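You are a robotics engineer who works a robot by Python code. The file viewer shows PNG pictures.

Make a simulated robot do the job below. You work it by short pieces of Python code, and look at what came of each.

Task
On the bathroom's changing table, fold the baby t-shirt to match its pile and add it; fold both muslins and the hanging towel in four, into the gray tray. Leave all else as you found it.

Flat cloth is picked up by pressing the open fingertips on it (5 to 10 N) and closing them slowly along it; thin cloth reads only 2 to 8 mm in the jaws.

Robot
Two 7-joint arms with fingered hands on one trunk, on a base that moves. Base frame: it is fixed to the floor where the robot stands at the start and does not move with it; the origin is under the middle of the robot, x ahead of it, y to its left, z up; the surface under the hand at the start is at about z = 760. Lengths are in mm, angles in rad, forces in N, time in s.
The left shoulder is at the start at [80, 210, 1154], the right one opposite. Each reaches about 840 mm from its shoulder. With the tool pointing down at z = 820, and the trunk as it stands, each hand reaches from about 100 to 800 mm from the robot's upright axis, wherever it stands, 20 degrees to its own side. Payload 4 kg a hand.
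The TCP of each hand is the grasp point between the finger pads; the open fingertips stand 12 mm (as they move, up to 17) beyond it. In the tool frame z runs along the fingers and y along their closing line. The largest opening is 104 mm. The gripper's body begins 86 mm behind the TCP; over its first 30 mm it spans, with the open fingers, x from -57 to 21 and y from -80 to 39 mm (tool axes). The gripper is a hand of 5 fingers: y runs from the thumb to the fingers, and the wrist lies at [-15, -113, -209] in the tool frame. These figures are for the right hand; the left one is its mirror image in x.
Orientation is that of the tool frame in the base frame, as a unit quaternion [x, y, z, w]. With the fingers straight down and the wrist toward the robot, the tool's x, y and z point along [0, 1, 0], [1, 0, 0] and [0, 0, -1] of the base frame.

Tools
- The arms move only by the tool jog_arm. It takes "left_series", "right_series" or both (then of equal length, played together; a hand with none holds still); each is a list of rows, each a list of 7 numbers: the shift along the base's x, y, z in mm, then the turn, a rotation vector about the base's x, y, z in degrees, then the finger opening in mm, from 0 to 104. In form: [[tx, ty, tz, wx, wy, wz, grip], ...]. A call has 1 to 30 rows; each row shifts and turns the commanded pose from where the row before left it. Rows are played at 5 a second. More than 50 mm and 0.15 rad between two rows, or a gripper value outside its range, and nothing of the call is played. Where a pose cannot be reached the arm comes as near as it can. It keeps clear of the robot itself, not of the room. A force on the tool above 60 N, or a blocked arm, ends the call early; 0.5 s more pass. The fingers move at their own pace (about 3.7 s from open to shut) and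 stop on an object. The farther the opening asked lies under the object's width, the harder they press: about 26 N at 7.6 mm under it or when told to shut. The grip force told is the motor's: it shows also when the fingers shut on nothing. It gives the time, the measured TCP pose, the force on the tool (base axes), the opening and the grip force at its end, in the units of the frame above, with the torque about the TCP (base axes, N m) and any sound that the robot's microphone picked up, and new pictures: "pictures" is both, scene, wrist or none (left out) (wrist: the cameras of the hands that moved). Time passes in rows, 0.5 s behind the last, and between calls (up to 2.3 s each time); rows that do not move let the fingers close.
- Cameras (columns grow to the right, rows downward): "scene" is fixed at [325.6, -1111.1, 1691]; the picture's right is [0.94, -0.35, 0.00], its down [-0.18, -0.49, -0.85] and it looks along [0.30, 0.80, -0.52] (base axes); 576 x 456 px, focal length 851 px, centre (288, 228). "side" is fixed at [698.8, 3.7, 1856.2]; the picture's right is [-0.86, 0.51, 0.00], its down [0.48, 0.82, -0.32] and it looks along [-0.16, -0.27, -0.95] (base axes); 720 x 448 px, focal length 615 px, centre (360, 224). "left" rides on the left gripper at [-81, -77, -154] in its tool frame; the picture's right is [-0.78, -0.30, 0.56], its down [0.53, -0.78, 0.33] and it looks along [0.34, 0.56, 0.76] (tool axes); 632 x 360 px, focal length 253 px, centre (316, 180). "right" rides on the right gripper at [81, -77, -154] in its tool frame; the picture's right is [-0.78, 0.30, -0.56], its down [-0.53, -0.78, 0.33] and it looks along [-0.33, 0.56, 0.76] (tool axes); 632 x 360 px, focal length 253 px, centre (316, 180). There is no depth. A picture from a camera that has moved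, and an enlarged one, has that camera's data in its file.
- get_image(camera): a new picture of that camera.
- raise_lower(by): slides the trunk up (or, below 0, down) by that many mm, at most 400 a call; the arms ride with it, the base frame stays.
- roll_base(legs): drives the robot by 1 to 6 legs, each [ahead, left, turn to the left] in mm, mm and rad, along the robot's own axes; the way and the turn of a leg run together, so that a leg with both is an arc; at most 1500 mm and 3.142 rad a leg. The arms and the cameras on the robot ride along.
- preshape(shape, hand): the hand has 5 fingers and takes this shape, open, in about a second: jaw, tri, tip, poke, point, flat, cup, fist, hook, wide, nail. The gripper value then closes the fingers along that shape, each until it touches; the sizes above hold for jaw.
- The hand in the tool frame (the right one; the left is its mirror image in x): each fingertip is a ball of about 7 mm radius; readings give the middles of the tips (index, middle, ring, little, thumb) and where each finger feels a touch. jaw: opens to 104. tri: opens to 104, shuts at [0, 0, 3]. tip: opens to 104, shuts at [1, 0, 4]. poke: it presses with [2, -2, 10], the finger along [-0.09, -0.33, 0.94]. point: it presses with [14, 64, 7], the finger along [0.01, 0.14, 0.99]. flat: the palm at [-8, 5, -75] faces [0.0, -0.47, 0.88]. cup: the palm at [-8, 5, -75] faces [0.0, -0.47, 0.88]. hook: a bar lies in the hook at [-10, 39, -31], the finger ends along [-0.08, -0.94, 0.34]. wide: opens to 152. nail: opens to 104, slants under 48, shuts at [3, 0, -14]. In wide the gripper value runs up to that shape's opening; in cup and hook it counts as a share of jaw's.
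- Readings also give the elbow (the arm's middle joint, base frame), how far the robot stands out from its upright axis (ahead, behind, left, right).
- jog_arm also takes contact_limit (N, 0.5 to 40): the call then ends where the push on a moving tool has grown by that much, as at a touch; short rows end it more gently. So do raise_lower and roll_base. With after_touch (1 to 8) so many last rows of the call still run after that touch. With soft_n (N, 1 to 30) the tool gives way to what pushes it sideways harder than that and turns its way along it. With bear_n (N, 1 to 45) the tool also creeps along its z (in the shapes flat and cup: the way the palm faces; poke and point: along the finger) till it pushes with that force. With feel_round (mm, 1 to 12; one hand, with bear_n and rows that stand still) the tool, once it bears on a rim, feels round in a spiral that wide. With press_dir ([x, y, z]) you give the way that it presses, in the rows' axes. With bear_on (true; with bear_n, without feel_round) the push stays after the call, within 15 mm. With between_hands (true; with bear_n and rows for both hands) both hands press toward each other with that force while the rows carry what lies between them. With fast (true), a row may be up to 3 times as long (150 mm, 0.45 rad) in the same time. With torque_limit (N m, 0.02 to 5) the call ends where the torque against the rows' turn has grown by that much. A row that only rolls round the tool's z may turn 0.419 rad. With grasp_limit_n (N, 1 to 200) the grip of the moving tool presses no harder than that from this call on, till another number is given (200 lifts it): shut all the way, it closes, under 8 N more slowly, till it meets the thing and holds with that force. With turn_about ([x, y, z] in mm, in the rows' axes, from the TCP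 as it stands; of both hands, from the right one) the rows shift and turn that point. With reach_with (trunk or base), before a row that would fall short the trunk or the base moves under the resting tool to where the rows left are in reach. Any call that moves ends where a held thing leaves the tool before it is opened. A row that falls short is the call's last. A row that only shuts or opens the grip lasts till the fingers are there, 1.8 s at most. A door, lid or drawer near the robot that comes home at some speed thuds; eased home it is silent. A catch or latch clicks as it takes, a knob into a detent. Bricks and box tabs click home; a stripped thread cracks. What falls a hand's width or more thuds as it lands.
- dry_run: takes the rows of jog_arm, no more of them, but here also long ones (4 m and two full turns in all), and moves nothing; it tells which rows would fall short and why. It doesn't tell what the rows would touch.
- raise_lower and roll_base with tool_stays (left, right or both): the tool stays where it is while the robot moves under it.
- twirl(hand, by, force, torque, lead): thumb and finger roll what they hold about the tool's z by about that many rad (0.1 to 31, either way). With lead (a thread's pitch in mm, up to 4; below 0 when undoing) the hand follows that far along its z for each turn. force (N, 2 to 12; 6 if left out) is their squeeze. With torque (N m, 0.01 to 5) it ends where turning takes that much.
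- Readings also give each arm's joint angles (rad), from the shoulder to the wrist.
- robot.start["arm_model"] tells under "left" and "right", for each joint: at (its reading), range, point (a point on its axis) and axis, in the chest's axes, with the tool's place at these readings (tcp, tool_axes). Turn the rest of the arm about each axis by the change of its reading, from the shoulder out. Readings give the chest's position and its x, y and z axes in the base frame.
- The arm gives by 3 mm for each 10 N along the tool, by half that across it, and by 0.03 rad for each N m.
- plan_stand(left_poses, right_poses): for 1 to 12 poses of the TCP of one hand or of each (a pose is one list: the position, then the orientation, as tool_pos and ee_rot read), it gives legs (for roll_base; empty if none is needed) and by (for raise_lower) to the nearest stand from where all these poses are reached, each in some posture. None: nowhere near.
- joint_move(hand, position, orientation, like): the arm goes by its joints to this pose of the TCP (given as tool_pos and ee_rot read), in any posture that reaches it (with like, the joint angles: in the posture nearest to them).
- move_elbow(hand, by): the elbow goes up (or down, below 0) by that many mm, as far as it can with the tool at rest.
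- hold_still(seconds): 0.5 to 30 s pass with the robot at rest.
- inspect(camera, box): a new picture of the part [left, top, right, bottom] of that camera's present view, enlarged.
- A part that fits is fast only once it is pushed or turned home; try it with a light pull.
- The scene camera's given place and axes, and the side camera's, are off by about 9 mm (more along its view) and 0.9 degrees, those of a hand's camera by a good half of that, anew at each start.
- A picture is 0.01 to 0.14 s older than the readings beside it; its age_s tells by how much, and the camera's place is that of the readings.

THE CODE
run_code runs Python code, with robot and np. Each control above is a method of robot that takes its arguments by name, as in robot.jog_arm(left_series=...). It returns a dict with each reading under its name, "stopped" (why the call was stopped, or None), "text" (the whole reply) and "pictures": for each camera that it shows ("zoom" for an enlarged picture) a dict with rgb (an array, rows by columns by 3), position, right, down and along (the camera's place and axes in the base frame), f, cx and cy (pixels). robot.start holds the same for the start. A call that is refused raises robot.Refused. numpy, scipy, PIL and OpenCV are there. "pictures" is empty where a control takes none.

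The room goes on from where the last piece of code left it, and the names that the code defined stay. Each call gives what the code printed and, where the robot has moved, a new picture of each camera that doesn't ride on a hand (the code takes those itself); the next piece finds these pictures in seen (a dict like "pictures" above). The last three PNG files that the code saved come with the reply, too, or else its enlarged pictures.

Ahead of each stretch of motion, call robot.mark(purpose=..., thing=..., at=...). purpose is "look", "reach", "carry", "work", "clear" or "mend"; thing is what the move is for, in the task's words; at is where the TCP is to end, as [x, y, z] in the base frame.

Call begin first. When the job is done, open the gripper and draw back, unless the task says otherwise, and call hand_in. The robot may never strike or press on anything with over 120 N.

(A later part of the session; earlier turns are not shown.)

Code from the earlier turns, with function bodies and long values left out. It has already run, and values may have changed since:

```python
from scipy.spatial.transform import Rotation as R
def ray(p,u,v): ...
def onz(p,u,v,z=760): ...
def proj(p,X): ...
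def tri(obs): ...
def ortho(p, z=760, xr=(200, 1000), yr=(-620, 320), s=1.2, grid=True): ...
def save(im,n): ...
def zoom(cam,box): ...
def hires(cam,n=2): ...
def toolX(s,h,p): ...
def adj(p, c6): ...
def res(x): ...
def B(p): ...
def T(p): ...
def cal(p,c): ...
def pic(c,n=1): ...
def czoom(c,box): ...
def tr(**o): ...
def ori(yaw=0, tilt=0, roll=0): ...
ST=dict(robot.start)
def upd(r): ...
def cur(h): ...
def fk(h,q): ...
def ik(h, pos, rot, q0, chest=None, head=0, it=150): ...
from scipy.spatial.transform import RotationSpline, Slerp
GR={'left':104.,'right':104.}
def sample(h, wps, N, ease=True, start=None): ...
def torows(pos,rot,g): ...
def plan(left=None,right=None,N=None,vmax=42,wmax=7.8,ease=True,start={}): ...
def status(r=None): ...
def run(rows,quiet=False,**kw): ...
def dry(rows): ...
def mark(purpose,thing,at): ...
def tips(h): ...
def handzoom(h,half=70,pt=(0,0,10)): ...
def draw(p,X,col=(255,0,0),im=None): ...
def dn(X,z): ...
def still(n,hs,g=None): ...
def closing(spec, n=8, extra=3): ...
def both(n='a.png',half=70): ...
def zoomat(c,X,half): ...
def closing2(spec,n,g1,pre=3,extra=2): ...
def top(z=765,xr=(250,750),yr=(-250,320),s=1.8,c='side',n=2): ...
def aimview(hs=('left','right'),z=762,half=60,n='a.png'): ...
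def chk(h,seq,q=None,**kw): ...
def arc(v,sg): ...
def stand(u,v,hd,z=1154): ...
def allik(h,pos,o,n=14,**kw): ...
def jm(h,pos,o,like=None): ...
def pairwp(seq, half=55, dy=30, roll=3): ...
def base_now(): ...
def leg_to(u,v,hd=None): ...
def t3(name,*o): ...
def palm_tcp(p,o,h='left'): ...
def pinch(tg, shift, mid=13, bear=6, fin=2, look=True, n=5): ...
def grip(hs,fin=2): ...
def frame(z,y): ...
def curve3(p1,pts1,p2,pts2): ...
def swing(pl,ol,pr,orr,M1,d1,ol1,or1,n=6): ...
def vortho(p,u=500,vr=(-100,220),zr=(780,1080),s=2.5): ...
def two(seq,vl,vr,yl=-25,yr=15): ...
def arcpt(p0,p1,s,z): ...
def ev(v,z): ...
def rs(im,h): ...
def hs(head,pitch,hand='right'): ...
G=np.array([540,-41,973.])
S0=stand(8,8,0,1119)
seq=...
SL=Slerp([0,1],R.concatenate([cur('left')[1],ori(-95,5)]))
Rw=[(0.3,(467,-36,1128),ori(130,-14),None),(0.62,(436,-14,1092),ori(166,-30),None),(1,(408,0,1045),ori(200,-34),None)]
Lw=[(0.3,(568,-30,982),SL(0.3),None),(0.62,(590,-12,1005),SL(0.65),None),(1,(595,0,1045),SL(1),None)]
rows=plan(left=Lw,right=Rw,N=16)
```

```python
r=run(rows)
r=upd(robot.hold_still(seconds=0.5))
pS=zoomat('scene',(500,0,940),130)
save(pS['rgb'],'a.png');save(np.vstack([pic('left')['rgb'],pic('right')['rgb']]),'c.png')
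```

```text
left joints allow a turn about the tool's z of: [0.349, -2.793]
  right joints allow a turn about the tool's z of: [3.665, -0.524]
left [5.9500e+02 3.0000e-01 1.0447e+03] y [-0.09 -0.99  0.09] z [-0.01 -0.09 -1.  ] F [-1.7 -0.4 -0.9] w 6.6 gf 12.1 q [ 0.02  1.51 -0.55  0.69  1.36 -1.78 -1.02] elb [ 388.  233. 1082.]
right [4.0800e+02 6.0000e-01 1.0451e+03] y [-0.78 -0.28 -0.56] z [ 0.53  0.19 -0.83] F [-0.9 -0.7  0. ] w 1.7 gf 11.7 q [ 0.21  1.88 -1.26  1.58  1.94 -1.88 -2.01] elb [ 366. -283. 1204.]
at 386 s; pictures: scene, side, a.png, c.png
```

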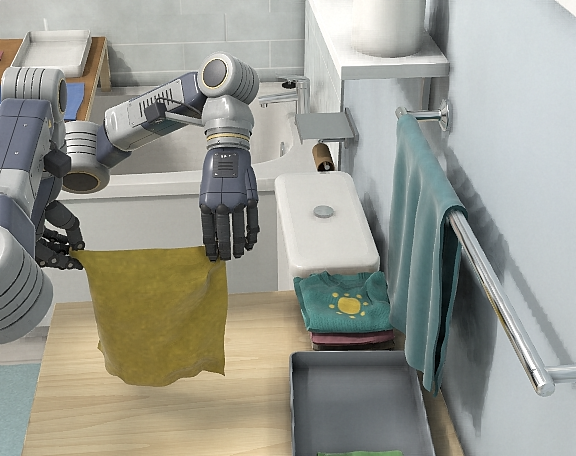

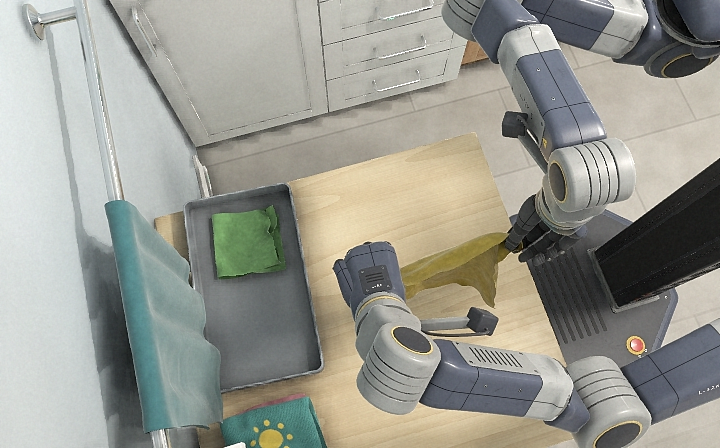

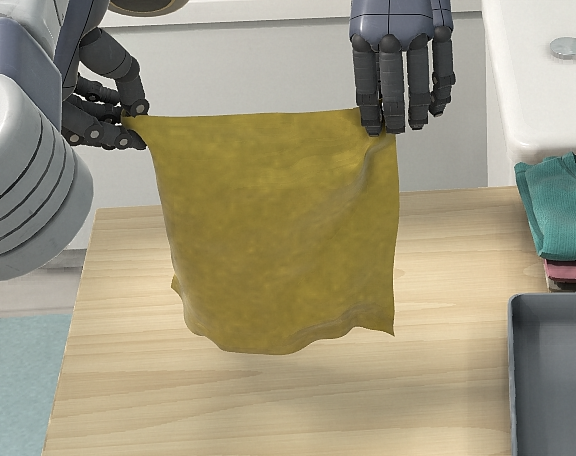

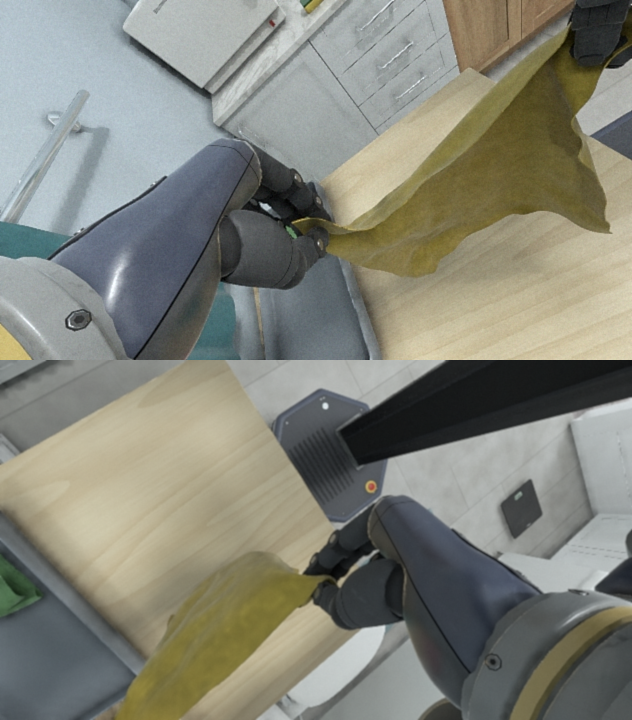

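```python
def sw(seq,ur=400,ul=589):
    # (t,v,z,tiltL,tiltR)
    return dict(left=[(t,(ul,v,z),ori(-92,tl),None) for t,v,z,tl,tr in seq],right=[(t,(ur,v,z),ori(200,tr),None) for t,v,z,tl,tr in seq])
seq=[(0.22,110,1030,5,-34),(0.34,135,1000,5,-33),(0.46,95,962,8,-32),(0.68,-10,885,15,-30),(0.88,-105,818,22,-27),(1,-140,800,25,-25)]
rows=plan(**sw(seq),N=22)
print(len(rows['left']));dry(rows)
mark('work','yellow muslin',(589,-140,800))
r=run(rows)
save(zoomat('scene',(500,-10,780),120)['rgb'],'a.png');save(top(763,(330,680),(-200,200),2),'b.png');save(np.vstack([pic('left')['rgb'],pic('right')['rgb']]),'c.png')
```

```text
22
22 rows: every row is in reach
left fingertips at the last pose, as now bent (base frame): [[529.0, -285.0, 802.0], [547.0, -286.0, 801.0], [564.0, -288.0, 802.0], [579.0, -289.0, 814.0], [538.0, -275.0, 800.0]]
right fingertips at the last pose, as now bent (base frame): [[353.0, -237.0, 794.0], [347.0, -220.0, 792.0], [350.0, -203.0, 799.0], [341.0, -189.0, 809.0], [354.0, -227.0, 799.0]]
  left joints allow a turn about the tool's z of: [0.175, -2.443]
  right joints allow a turn about the tool's z of: [2.618, -2.094]
left [ 588.8 -140.2  799.9] y [-0.03 -0.91  0.42] z [-0.01 -0.42 -0.91] F [-1.   1.   0.1] w 6.3 gf 12.2 q [-0.19  1.03 -0.45  0.51  1.46 -1.2  -1.46] elb [334. 178. 949.]
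right [ 399.4 -140.5  799.6] y [-0.85 -0.31 -0.43] z [ 0.4   0.15 -0.9 ] F [-0.6  0.1 -0.1] w 1.7 gf 12.0 q [ 0.66  1.48 -1.8   1.83  1.57 -1.51 -2.32] elb [ 314. -402. 1096.]
at 392 s; pictures: scene, side, a.png, b.png, c.png
```

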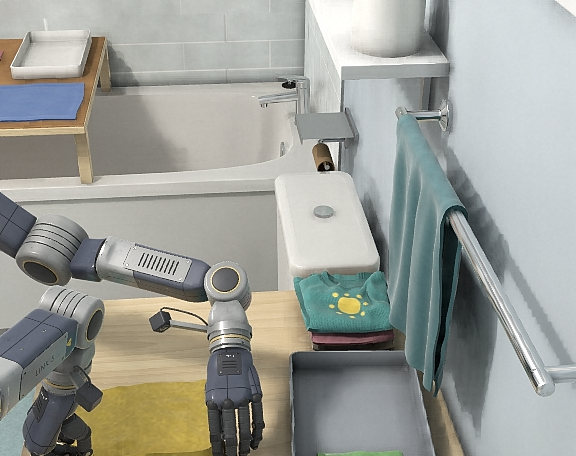

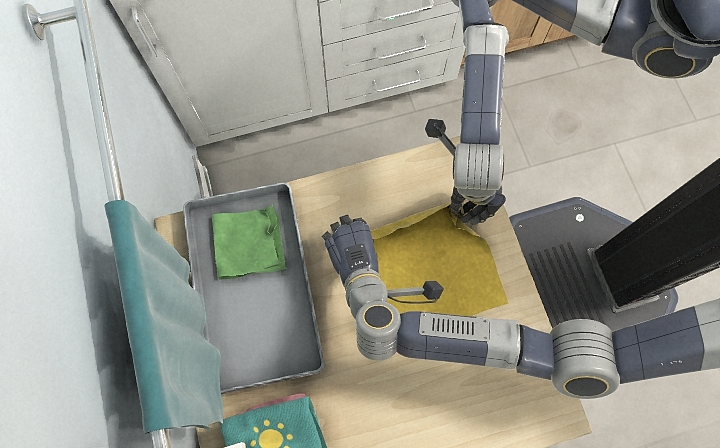

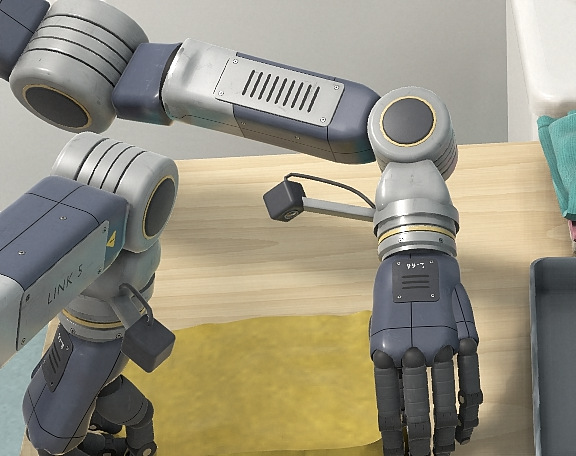

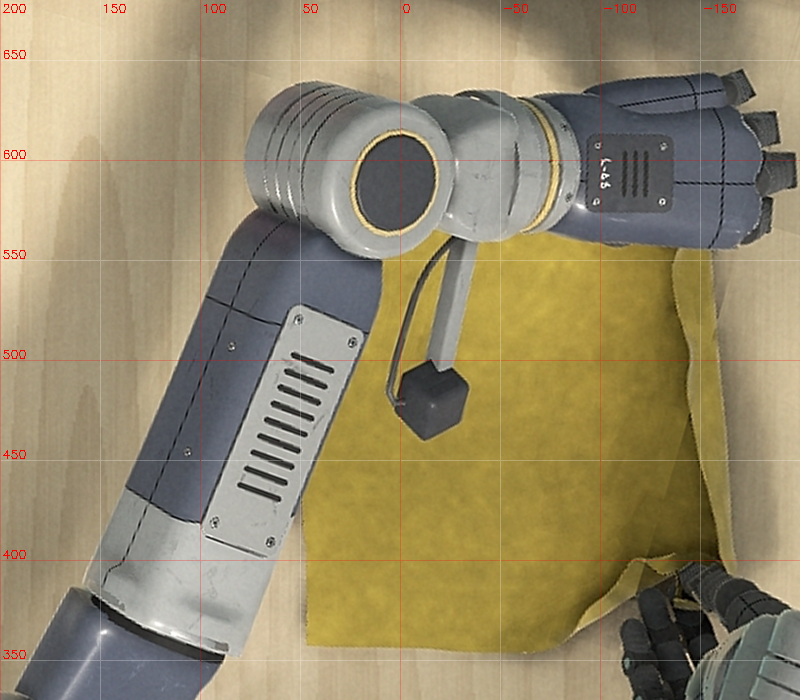

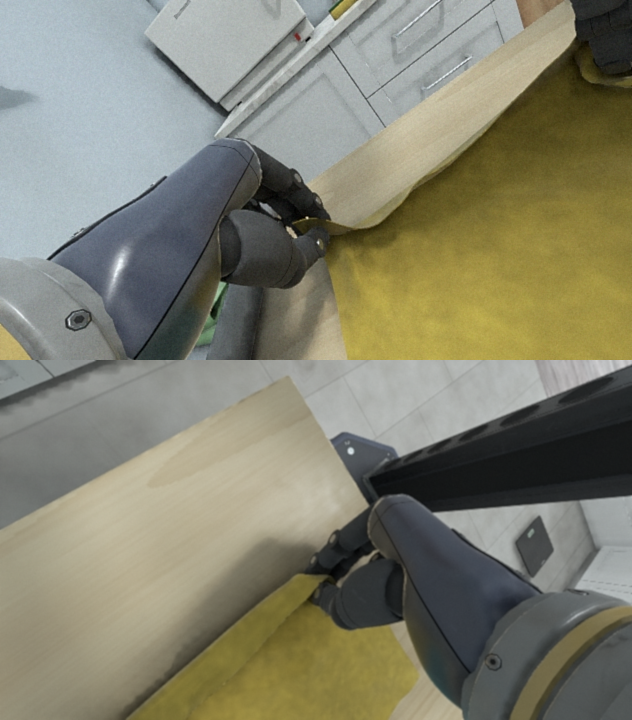

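```python
o1=ortho(pic('scene',2),762,(330,650),(-170,130),2.2);o2=ortho(pic('left',2),762,(330,650),(-170,130),2.2)
save(np.hstack([o1,o2]),'a.png')
save(np.vstack([handzoom('right',45)['rgb'],handzoom('left',45)['rgb']]),'b.png')
```

```text
at 392 s; pictures: a.png, b.png
```

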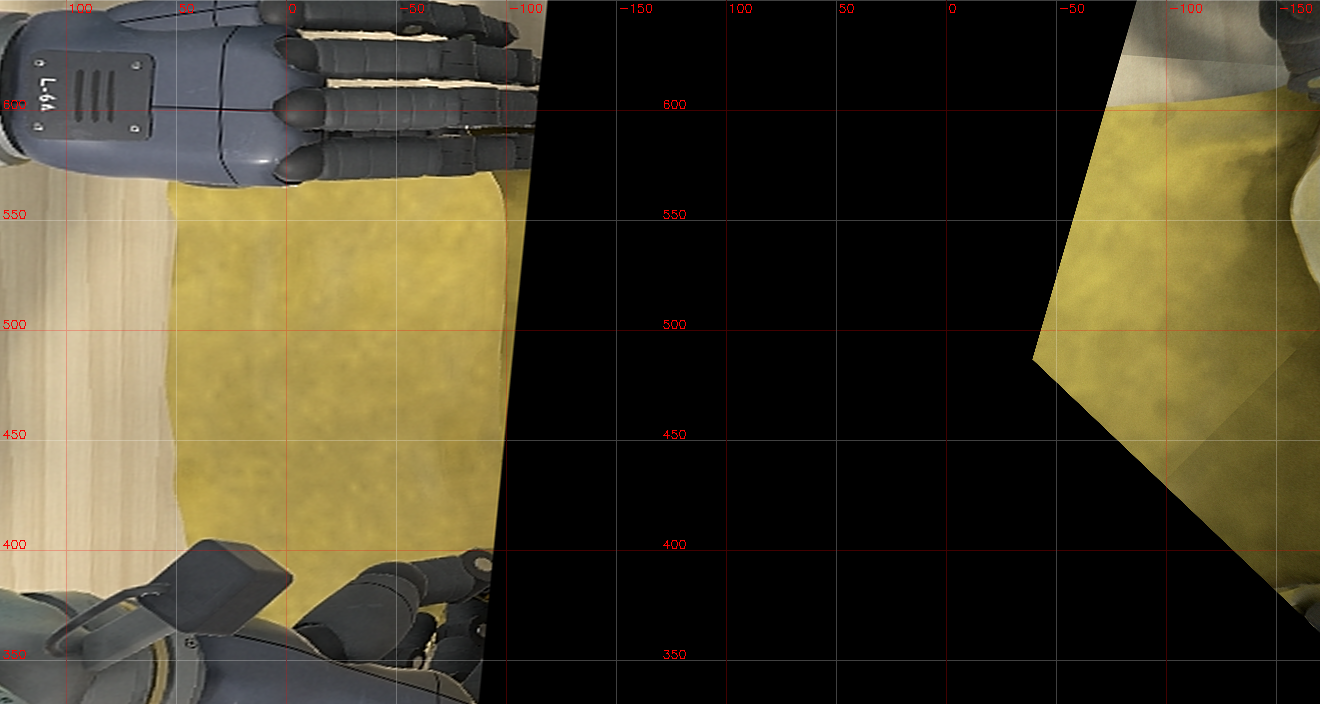

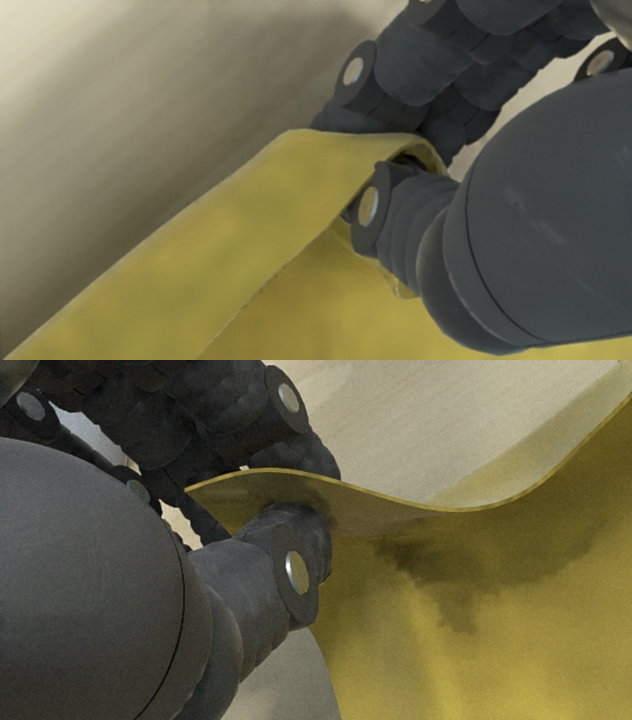

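```python
seq=[(0.2,-124,828,22,-25),(0.42,-88,852,20,-24),(0.62,-45,851,22,-23),(0.82,-6,824,27,-22),(1,19,796,30,-20)]
rows=plan(**sw(seq,ur=394,ul=587),N=13)
dry(rows)
mark('work','yellow muslin',(587,19,796))
r=run(rows)
save(zoomat('scene',(480,-10,780),100)['rgb'],'a.png');save(top(764,(330,650),(-120,150),2.2),'b.png');save(np.vstack([pic('left')['rgb'],pic('right')['rgb']]),'c.png')
```

```text
13 rows: every row is in reach
left fingertips at the last pose, as now bent (base frame): [[565.0, -129.0, 799.0], [583.0, -131.0, 798.0], [600.0, -133.0, 798.0], [615.0, -133.0, 810.0], [574.0, -120.0, 795.0]]
right fingertips at the last pose, as now bent (base frame): [[385.0, -81.0, 790.0], [379.0, -64.0, 789.0], [383.0, -47.0, 795.0], [375.0, -33.0, 806.0], [387.0, -71.0, 796.0]]
  left joints allow a turn about the tool's z of: [0.524, -2.094]
  right joints allow a turn about the tool's z of: [6.283, -1.745]
left [586.5  18.9 796.9] y [-0.03 -0.86  0.5 ] z [-0.01 -0.5  -0.86] F [-1.6  0.4  0.4] w 6.2 gf 11.8 q [ 0.17  0.89 -0.44  0.69  1.51 -1.48 -1.59] elb [307. 261. 916.]
right [394.8  18.8 796.1] y [-0.89 -0.32 -0.34] z [ 0.32  0.12 -0.94] F [-1.1 -0.2  0.1] w 1.7 gf 11.9 q [ 0.09  1.43 -1.72  1.45  1.71 -1.56 -2.13] elb [ 383. -250. 1081.]
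at 395 s; pictures: scene, side, a.png, b.png, c.png
```

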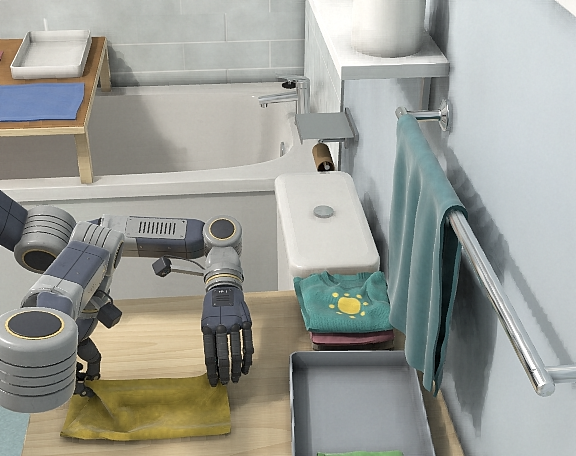

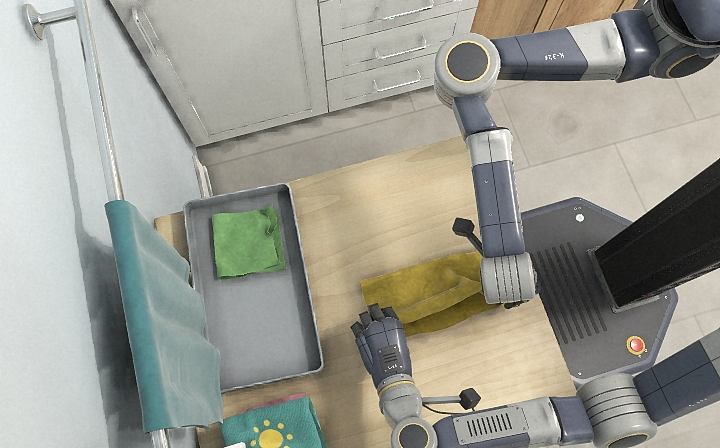

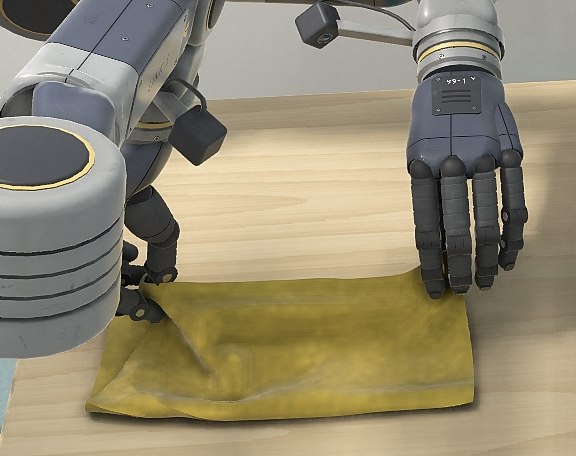

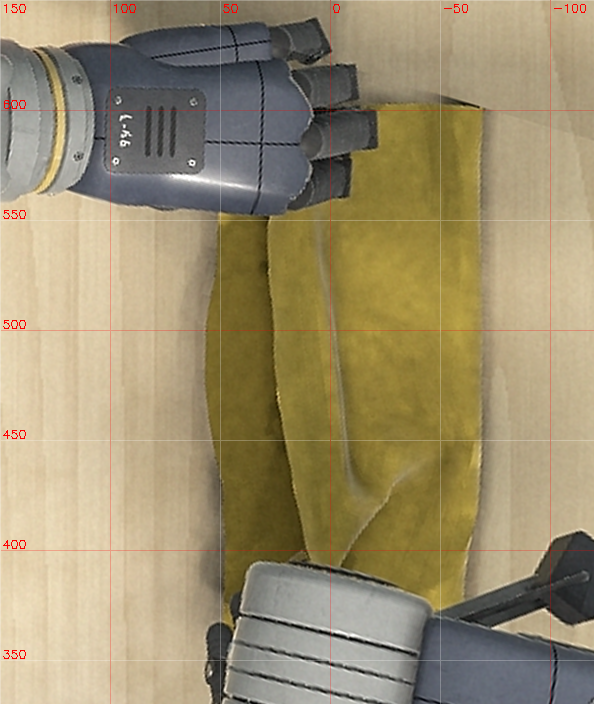

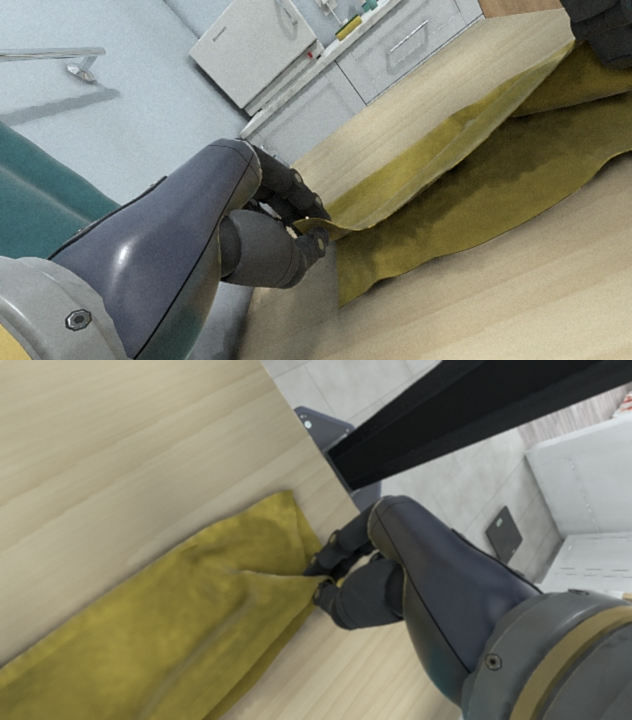

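```python
mark('clear','yellow muslin',(587,80,815))
rows=plan(left=[(0.25,(586,24,783),ori(-92,26),2),(0.52,(586,32,783),ori(-92,14),20),(0.82,(588,70,781),ori(-92,4),22),(1,(588,82,812),None,24)],
          right=[(0.25,(386,24,782),ori(200,-18),2),(0.52,(384,30,783),ori(200,-14),16),(0.82,(378,70,786),ori(195,-14),18),(1,(376,78,822),None,22)],N=12,ease=False)
dry(rows)
r=run(rows)
save(zoomat('scene',(480,-10,780),100)['rgb'],'a.png');save(top(764,(330,650),(-120,150),2.2),'b.png');save(np.vstack([pic('left')['rgb'],pic('right')['rgb']]),'c.png')
```

```text
12 rows: every row is in reach
left fingertips at the last pose, as now bent (base frame): [[582.0, -68.0, 809.0], [599.0, -70.0, 810.0], [616.0, -73.0, 811.0], [630.0, -78.0, 824.0], [591.0, -58.0, 811.0]]
right fingertips at the last pose, as now bent (base frame): [[379.0, -19.0, 816.0], [375.0, -1.0, 815.0], [381.0, 15.0, 821.0], [375.0, 30.0, 832.0], [384.0, -9.0, 822.0]]
  left joints allow a turn about the tool's z of: [0.698, -1.222]
  right joints allow a turn about the tool's z of: [3.665, -1.396]
left [587.5  82.4 811.5] y [-0.03 -1.    0.07] z [-0.01 -0.07 -1.  ] F [-1.2 -0.4  0.2] w 21.6 gf 0.2 q [ 0.25  1.   -0.65  0.88  1.24 -1.57 -1.3 ] elb [324. 289. 945.]
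right [375.5  79.2 821.9] y [-0.94 -0.25 -0.24] z [ 0.23  0.06 -0.97] F [-0.6 -1.  -0.9] w 23.2 gf 0.0 q [-0.12  1.44 -1.63  1.25  1.82 -1.66 -2.03] elb [ 387. -187. 1081.]
at 399 s; pictures: scene, side, a.png, b.png, c.png
```

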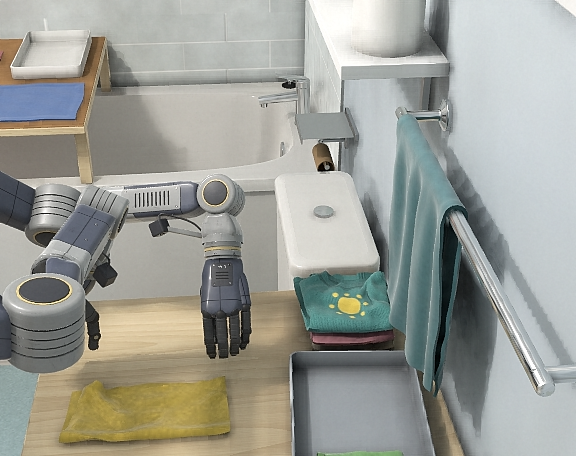

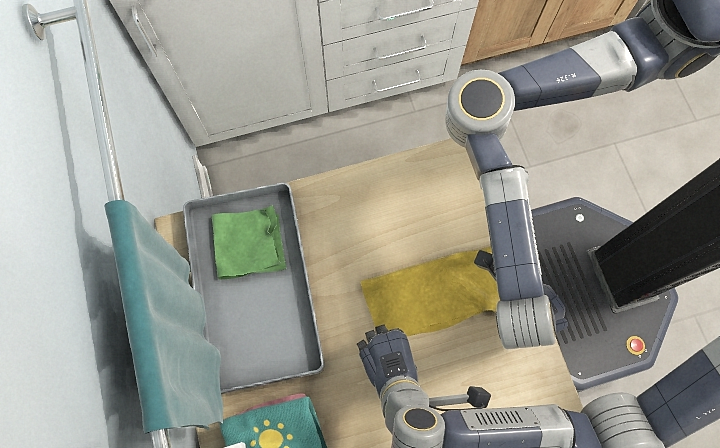

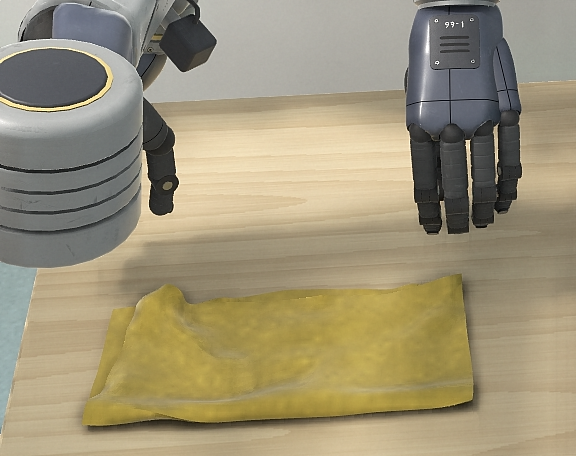

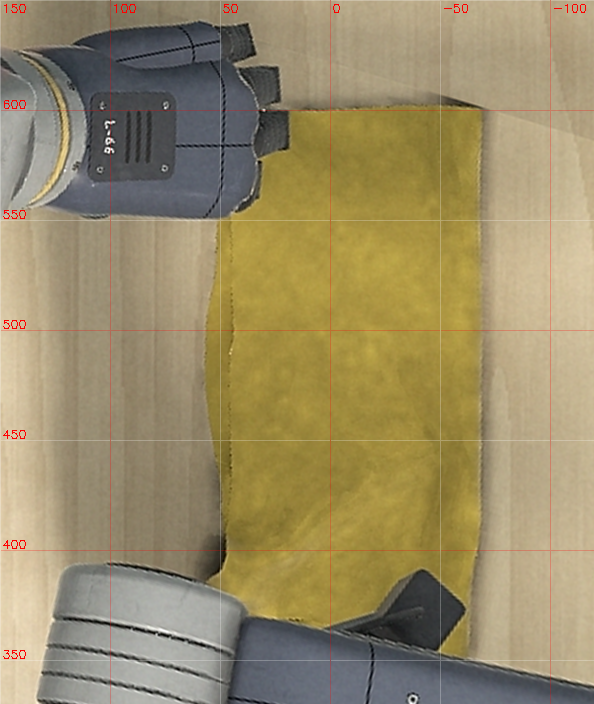

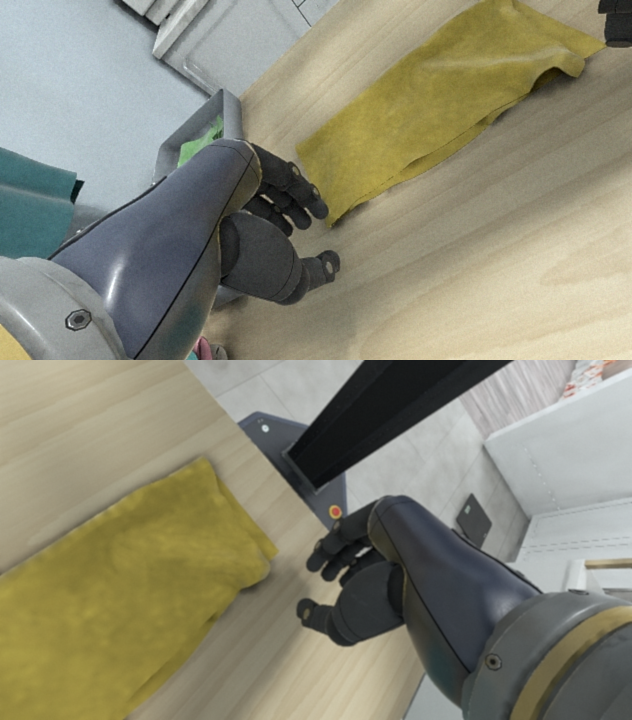

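```python
c1=zoomat('left',(385,35,770),25);c2=zoomat('right',(385,35,770),32);c3=zoomat('scene',(385,30,770),25)
save(np.vstack([c1['rgb'],c2['rgb']]),'a.png');save(c3['rgb'],'b.png')
```

```text
at 399 s; pictures: a.png, b.png
```

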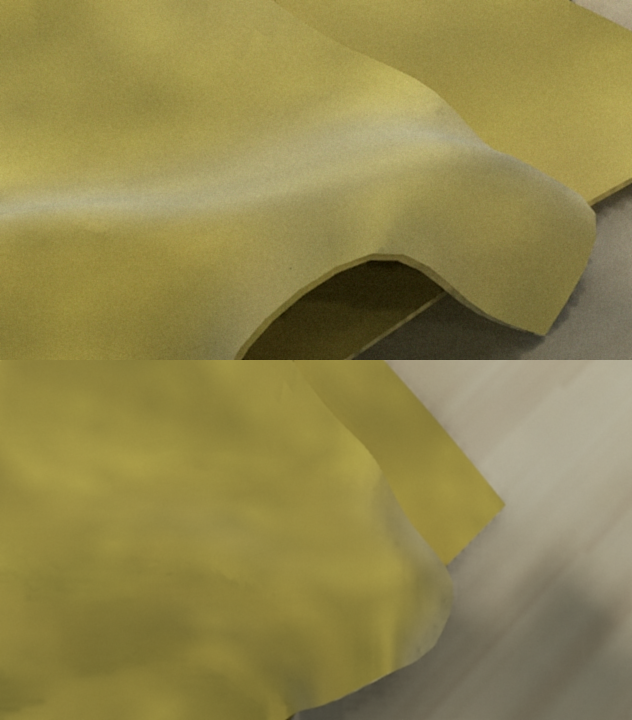

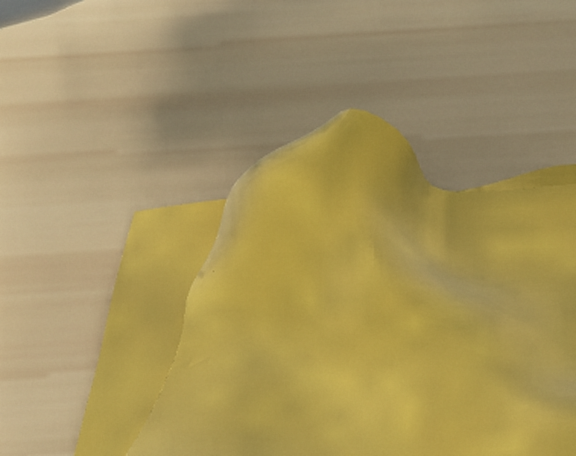

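```python
mark('reach','yellow muslin',(478,-7,773))
rows=plan(left=[(0.35,(575,90,830),ori(-70,3),50),(0.8,(490,5,815),ori(-8,2),70),(1,(477,-7,788),ori(0,2),70)],
          right=[(0.3,(400,-60,880),ori(165,-14),30),(0.65,(470,-200,910),ori(115,0),36),(1,(545,-260,900),ori(75,8),36)],N=16)
print(len(rows['left']));dry(rows)
r=run(rows)
print(tips('left').round(1))
aimview(('left',),763,120,'a.png')
save(top(764,(330,650),(-120,150),2.2),'b.png');save(zoomat('scene',(480,-10,780),100)['rgb'],'c.png')
```

```text
25
25 rows: every row is in reach
left fingertips at the last pose, as now bent (base frame): [[479.0, -131.0, 784.0], [483.0, -115.0, 784.0], [487.0, -98.0, 788.0], [492.0, -85.0, 801.0], [443.0, -116.0, 784.0]]
right fingertips at the last pose, as now bent (base frame): [[471.0, -364.0, 898.0], [485.0, -372.0, 898.0], [501.0, -380.0, 902.0], [512.0, -387.0, 914.0], [459.0, -398.0, 894.0]]
  left joints allow a turn about the tool's z of: [3.84, -2.618]
  right joints allow a turn about the tool's z of: [1.047, -1.745]
left [477.   -7.4 787.3] y [1.   0.   0.03] z [ 0.03  0.01 -1.  ] F [-1.   0.8  1.9] w 71.7 gf 0.0 q [-0.03  0.47 -0.82  1.72 -0.17 -1.6   0.84] elb [214. 227. 845.]
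right [ 544.4 -260.4  899.8] y [0.25 0.96 0.13] z [ 0.04  0.13 -0.99] F [-0.9 -1.   0.4] w 36.3 gf 0.1 q [ 1.02  1.42 -1.44  1.2   2.1  -1.33 -1.22] elb [ 227. -465. 1070.]
[[519.1 -13.5 784.4]
 [518.2   3.8 784.3]
 [520.2  20.7 788.1]
 [520.3  34.3 802.7]
 [434.2  -7.9 782.7]]
at 405 s; pictures: scene, side, a.png, b.png, c.png
```

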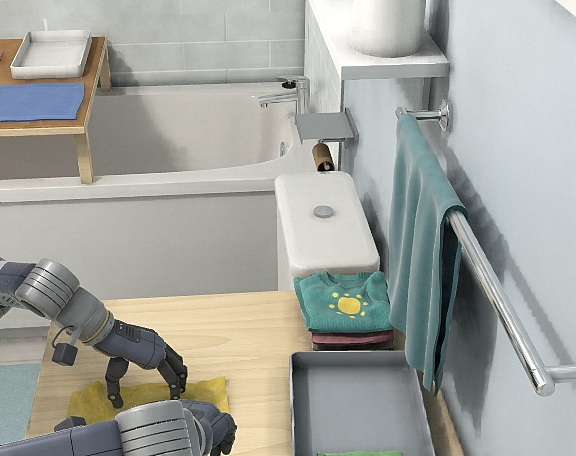

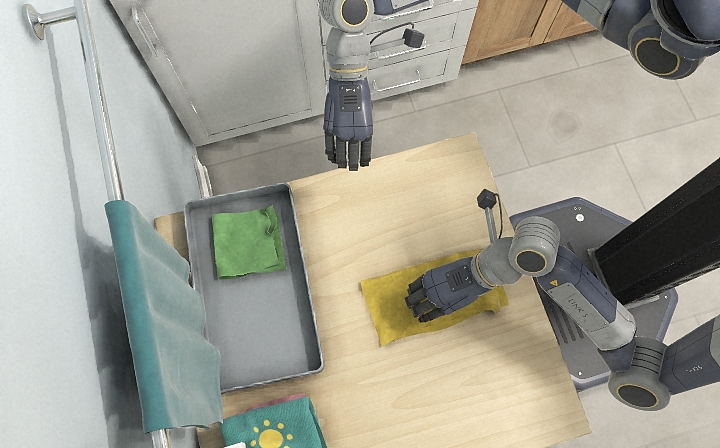

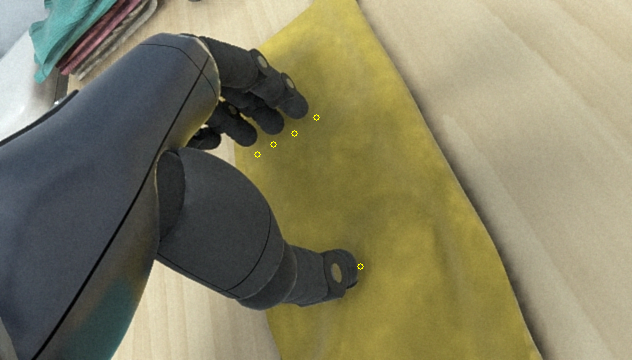

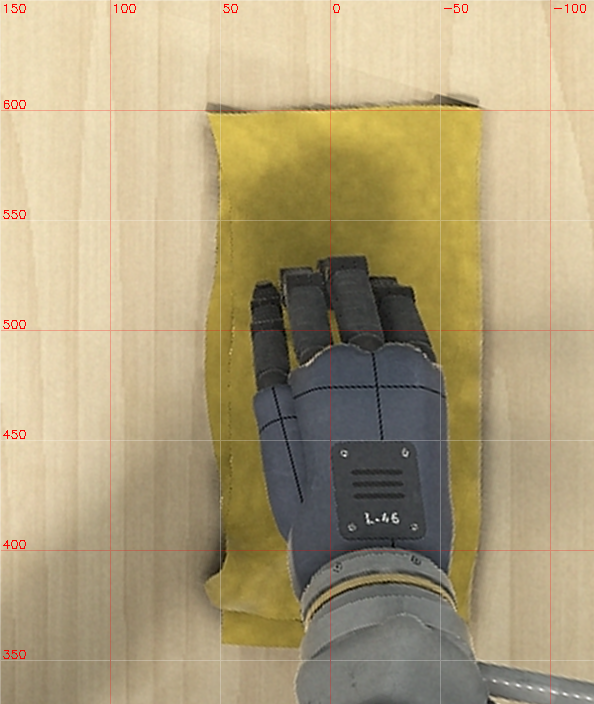

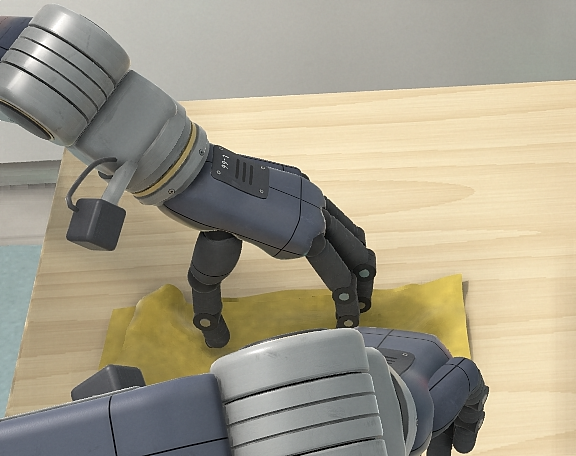

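```python
ims=pinch({'left':((477,-7,776),None)},{'left':0},mid=16,n=14,bear=7)
save(np.vstack([handzoom('left',110)['rgb'],zoomat('right',(477,-30,775),45)['rgb']]),'a.png')
save(top(764,(330,650),(-120,150),2.2),'b.png')
print(ST['left_fingertips'])
```

```text
stopped in row 12 (left hand): the held thing left the tool; the commanded pose is now the measured one
{'left': (array([478.8,  -6.6, 773. ]), 34.0, 0.0)}
[[-6.3, 26.4, 3.8], [10.9, 24.3, 4.4], [26.9, 23.1, -0.3], [43.6, 24.7, -12.3], [-0.5, -24.1, 2.3]]
at 411 s; pictures: scene, side, a.png, b.png
```

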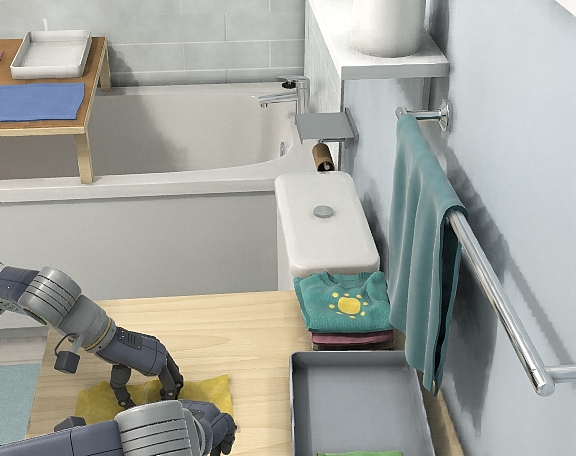

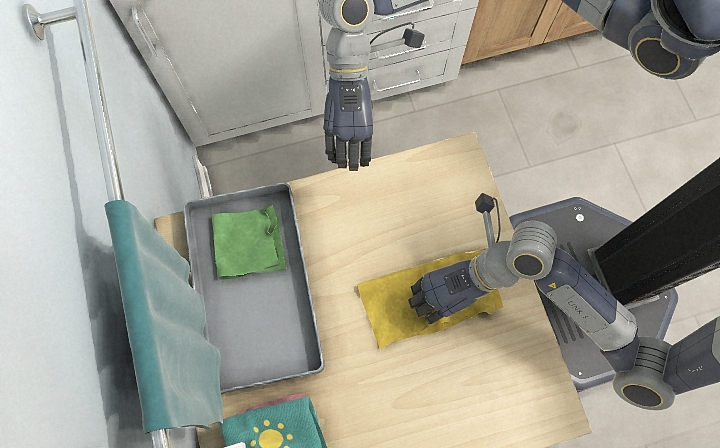

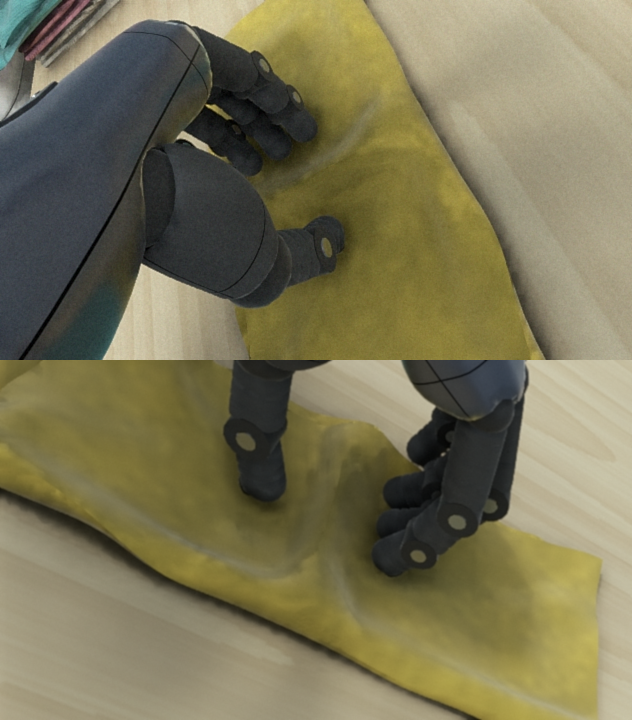

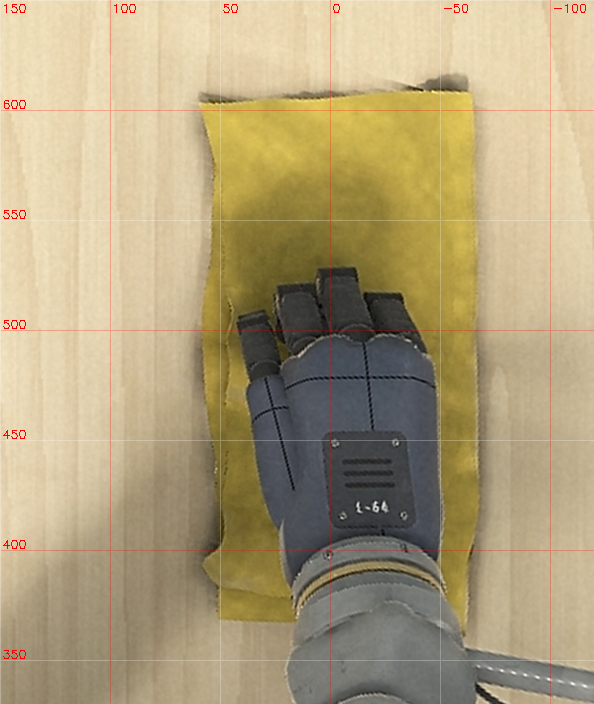

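```python
GR['left']=34
for v0,yw in [(0,-45),(40,-35),(100,-25),(150,-15)]:
    print(v0,yw)
    chk('left',[((380,v0,775),ori(yw/2,2)),((290,v0,785),ori(yw,20)),((300,v0,752),ori(yw,41)),((288,v0,768),ori(yw,38)),((380,v0,850),ori(yw,0)),((460,v0,790),ori(yw,-25))],ST['left_joint angles'],**S0)
p=pic('side',1);print([onz(p,u,v,z).round(0) for u,v,z in [(597,255,300),(618,300,300),(560,330,760),(510,215,760)]])
```

```text
0 -45
left (380, 0, 775) [ 0.07  0.06 -0.79  2.03 -0.17 -1.43  0.32] err 0.0 m 0.54 [ 89. 234. 819.] [274.  60. 980.]
left (290, 0, 785) [-0.45 -0.55 -0.19  2.28  0.14 -0.77 -0.28] err 0.0 m 0.29 [-70. 298. 873.] [175. 137. 943.]
left (300, 0, 752) [-0.9  -0.71  0.08  1.98  0.41  0.09 -0.35] err 0.0 m 0.44 [-46. 383. 903.] [153. 168. 835.]
left (288, 0, 768) [-0.78 -0.74  0.01  2.08  0.41 -0.04 -0.41] err 0.0 m 0.41 [-69. 372. 910.] [144. 165. 863.]
left (380, 0, 850) [ 0.01  0.35 -0.61  2.09  0.29 -1.72 -0.01] err 0.0 m 0.29 [173. 232. 832.] [ 310.   91. 1059.]
left (460, 0, 790) [ 0.23  1.26 -1.54  1.39  1.19 -1.35  0.39] err 0.0 m 0.65 [ 359.  304. 1029.] [ 460.   21. 1028.]
40 -35
left (380, 40, 775) [ 0.26 -0.05 -0.85  2.1  -0.21 -1.4   0.23] err 0.0 m 0.47 [ 54. 226. 820.] [269.  91. 980.]
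left (290, 40, 785) [-0.5  -0.69 -0.13  2.33 -0.07 -0.65 -0.02] err 0.0 m 0.23 [-94. 321. 900.] [153. 155. 943.]
left (300, 40, 752) [-0.58 -0.81 -0.04  2.    0.01  0.16 -0.05] err 0.0 m 0.34 [-108.  346.  926.] [126. 180. 835.]
left (288, 40, 768) [-0.54 -0.86 -0.09  2.11  0.04  0.06 -0.1 ] err 0.0 m 0.29 [-120.  345.  938.] [118. 177. 863.]
left (380, 40, 850) [-0.31  0.23 -0.16  2.18  0.12 -1.77 -0.08] err 0.0 m 0.24 [133. 207. 823.] [ 296.  117. 1059.]
left (460, 40, 790) [ 0.36  1.26 -1.57  1.49  1.16 -1.37  0.53] err 0.0 m 0.64 [ 345.  340. 1027.] [ 457.   61. 1028.]
100 -25
left (380, 100, 775) [ 0.45 -0.2  -0.77  2.18 -0.17 -1.36  0.02] err 0.0 m 0.38 [ 13. 200. 828.] [265. 141. 980.]
left (290, 100, 785) [-0.34 -0.88 -0.07  2.38  0.03 -0.51 -0.1 ] err 0.0 m 0.19 [-144.  301.  942.] [135. 189. 943.]
left (300, 100, 752) [-0.46 -0.94 -0.01  2.02  0.11  0.27 -0.11] err 0.0 m 0.22 [-141.  332.  956.] [104. 208. 835.]
left (288, 100, 768) [-0.44 -1.   -0.03  2.13  0.18  0.18 -0.19] err 0.0 m 0.15 [-152.  333.  974.] [ 97. 206. 863.]
left (380, 100, 850) [-0.18  0.15 -0.11  2.28  0.1  -1.78 -0.09] err 0.0 m 0.22 [111. 217. 819.] [ 283.  162. 1059.]
left (460, 100, 790) [ 0.56  1.26 -1.6   1.59  1.14 -1.38  0.61] err 0.0 m 0.63 [ 317.  388. 1027.] [ 453.  120. 1028.]
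150 -15
left (380, 150, 775) [ 0.48 -0.25 -0.6   2.23 -0.1  -1.34 -0.08] err 0.0 m 0.34 [  1. 188. 832.] [262. 181. 980.]
left (290, 150, 785) [-0.09 -0.99 -0.03  2.4   0.27 -0.44 -0.36] err 0.0 m 0.16 [-176.  243.  971.] [122. 211. 943.]
left (300, 150, 752) [-0.39 -1.01  0.02  2.03  0.34  0.36 -0.28] err 0.0 m 0.14 [-159.  320.  975.] [ 89. 222. 835.]
left (288, 150, 768) [-0.36 -1.08 -0.    2.13  0.34  0.27 -0.3 ] err 0.0 m 0.07 [-172.  315.  995.] [ 81. 221. 863.]
left (380, 150, 850) [ 0.05  0.1  -0.19  2.33  0.09 -1.79 -0.07] err 0.0 m 0.22 [ 96. 224. 819.] [ 274.  194. 1059.]
left (460, 150, 790) [ 0.71  1.28 -1.64  1.64  1.14 -1.37  0.7 ] err 0.0 m 0.64 [ 290.  423. 1034.] [ 450.  168. 1028.]
[array([-43., -59., 300.]), array([-47.,  67., 300.]), array([286., 117., 760.]), array([ 294., -111.,  760.])]
at 411 s; pictures: none, as the robot has not moved
```

```python
mark('mend','yellow muslin',(381,10,773))
rows=plan(left=[(1,(381,10,773),None,34)],N=7)
r=run(rows,bear_n=4,press_dir=[0,0,-1])
save(top(764,(230,560),(-120,150),2.2),'b.png');save(np.vstack([pic('left')['rgb'],zoomat('right',(380,0,775),55)['rgb']]),'a.png')
```

```text
left joints allow a turn about the tool's z of: [4.538, -0.524]
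left [380.8   9.8 773.2] y [1.   0.   0.04] z [ 0.04  0.   -1.  ] F [ 0.1 -0.5  1.3] w 34.2 gf 0.1 q [ 0.01  0.12 -0.92  2.   -0.44 -1.62  0.8 ] elb [112. 233. 819.]
right [ 544.2 -260.4  899.8] y [0.25 0.96 0.13] z [ 0.04  0.13 -0.99] F [-0.6 -1.2  0.1] w 36.3 gf 0.0 q [ 1.02  1.42 -1.44  1.19  2.1  -1.33 -1.22] elb [ 228. -465. 1070.]
at 413 s; pictures: scene, side, b.png, a.png
```

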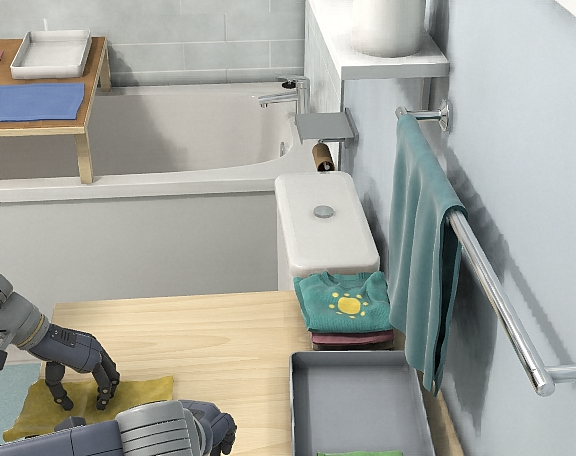

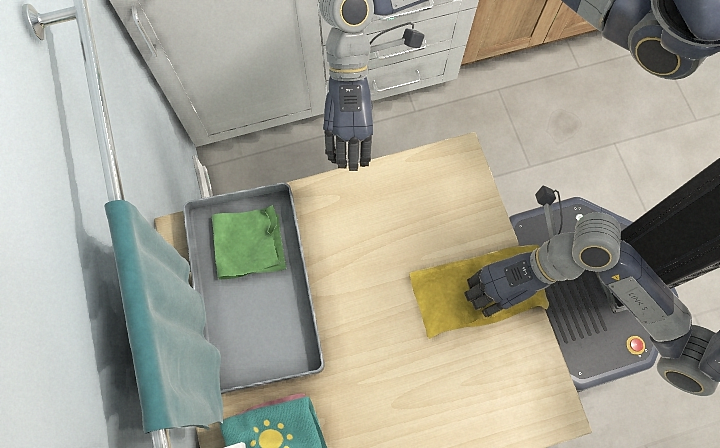

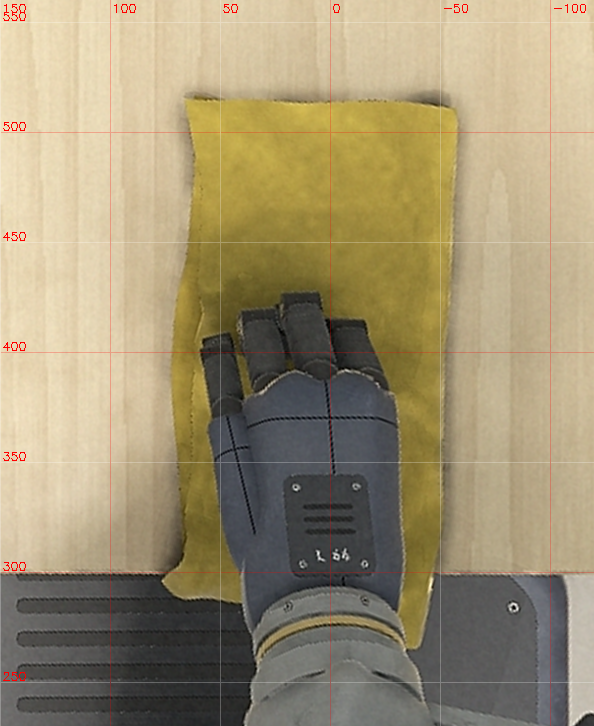

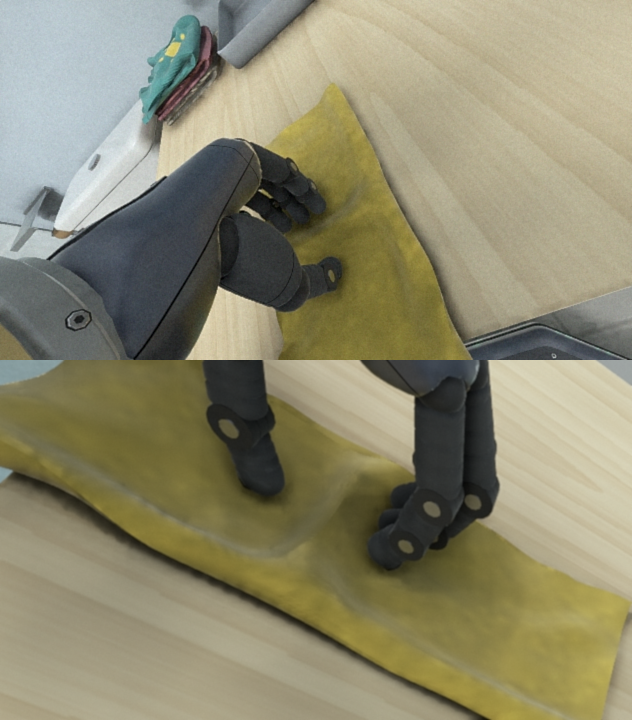

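```python
mark('reach','yellow muslin',(304,0,753))
rows=plan(left=[(0.15,(376,11,795),ori(-4,5),40),(0.55,(282,18,792),ori(-30,28),53),(0.8,(276,20,755),ori(-35,41),53),(1,(303,1,753),ori(-35,41),53)],N=14)
dry(rows)
r=run(rows)
print(tips('left').round(0))
save(np.vstack([handzoom('left',60)['rgb'],zoomat('right',(295,0,760),35)['rgb']]),'a.png')
save(zoomat('scene',(310,10,765),45)['rgb'],'b.png')
```

```text
15 rows: every row is in reach
left fingertips at the last pose, as now bent (base frame): [[303.0, -91.0, 765.0], [316.0, -79.0, 765.0], [327.0, -67.0, 767.0], [334.0, -51.0, 778.0], [283.0, -58.0, 733.0]]
  left joints allow a turn about the tool's z of: [0.873, -0.524]
left [302.8   1.  752.3] y [ 0.62 -0.44  0.65] z [ 0.53 -0.37 -0.76] F [-1.5 -0.9  0.2] w 51.8 gf 0.2 q [-0.33 -0.77 -0.24  1.99 -0.55  0.13  0.36] elb [-119.  294.  916.]
right [ 544.3 -260.4  899.7] y [0.25 0.96 0.13] z [ 0.04  0.13 -0.99] F [-0.4 -1.4 -0.4] w 36.3 gf 0.0 q [ 1.01  1.42 -1.44  1.19  2.1  -1.33 -1.22] elb [ 228. -465. 1069.]
[[322. -21. 771.]
 [332.  -6. 771.]
 [340.   8. 775.]
 [343.  25. 785.]
 [284.  14. 728.]]
at 417 s; pictures: scene, side, a.png, b.png
```

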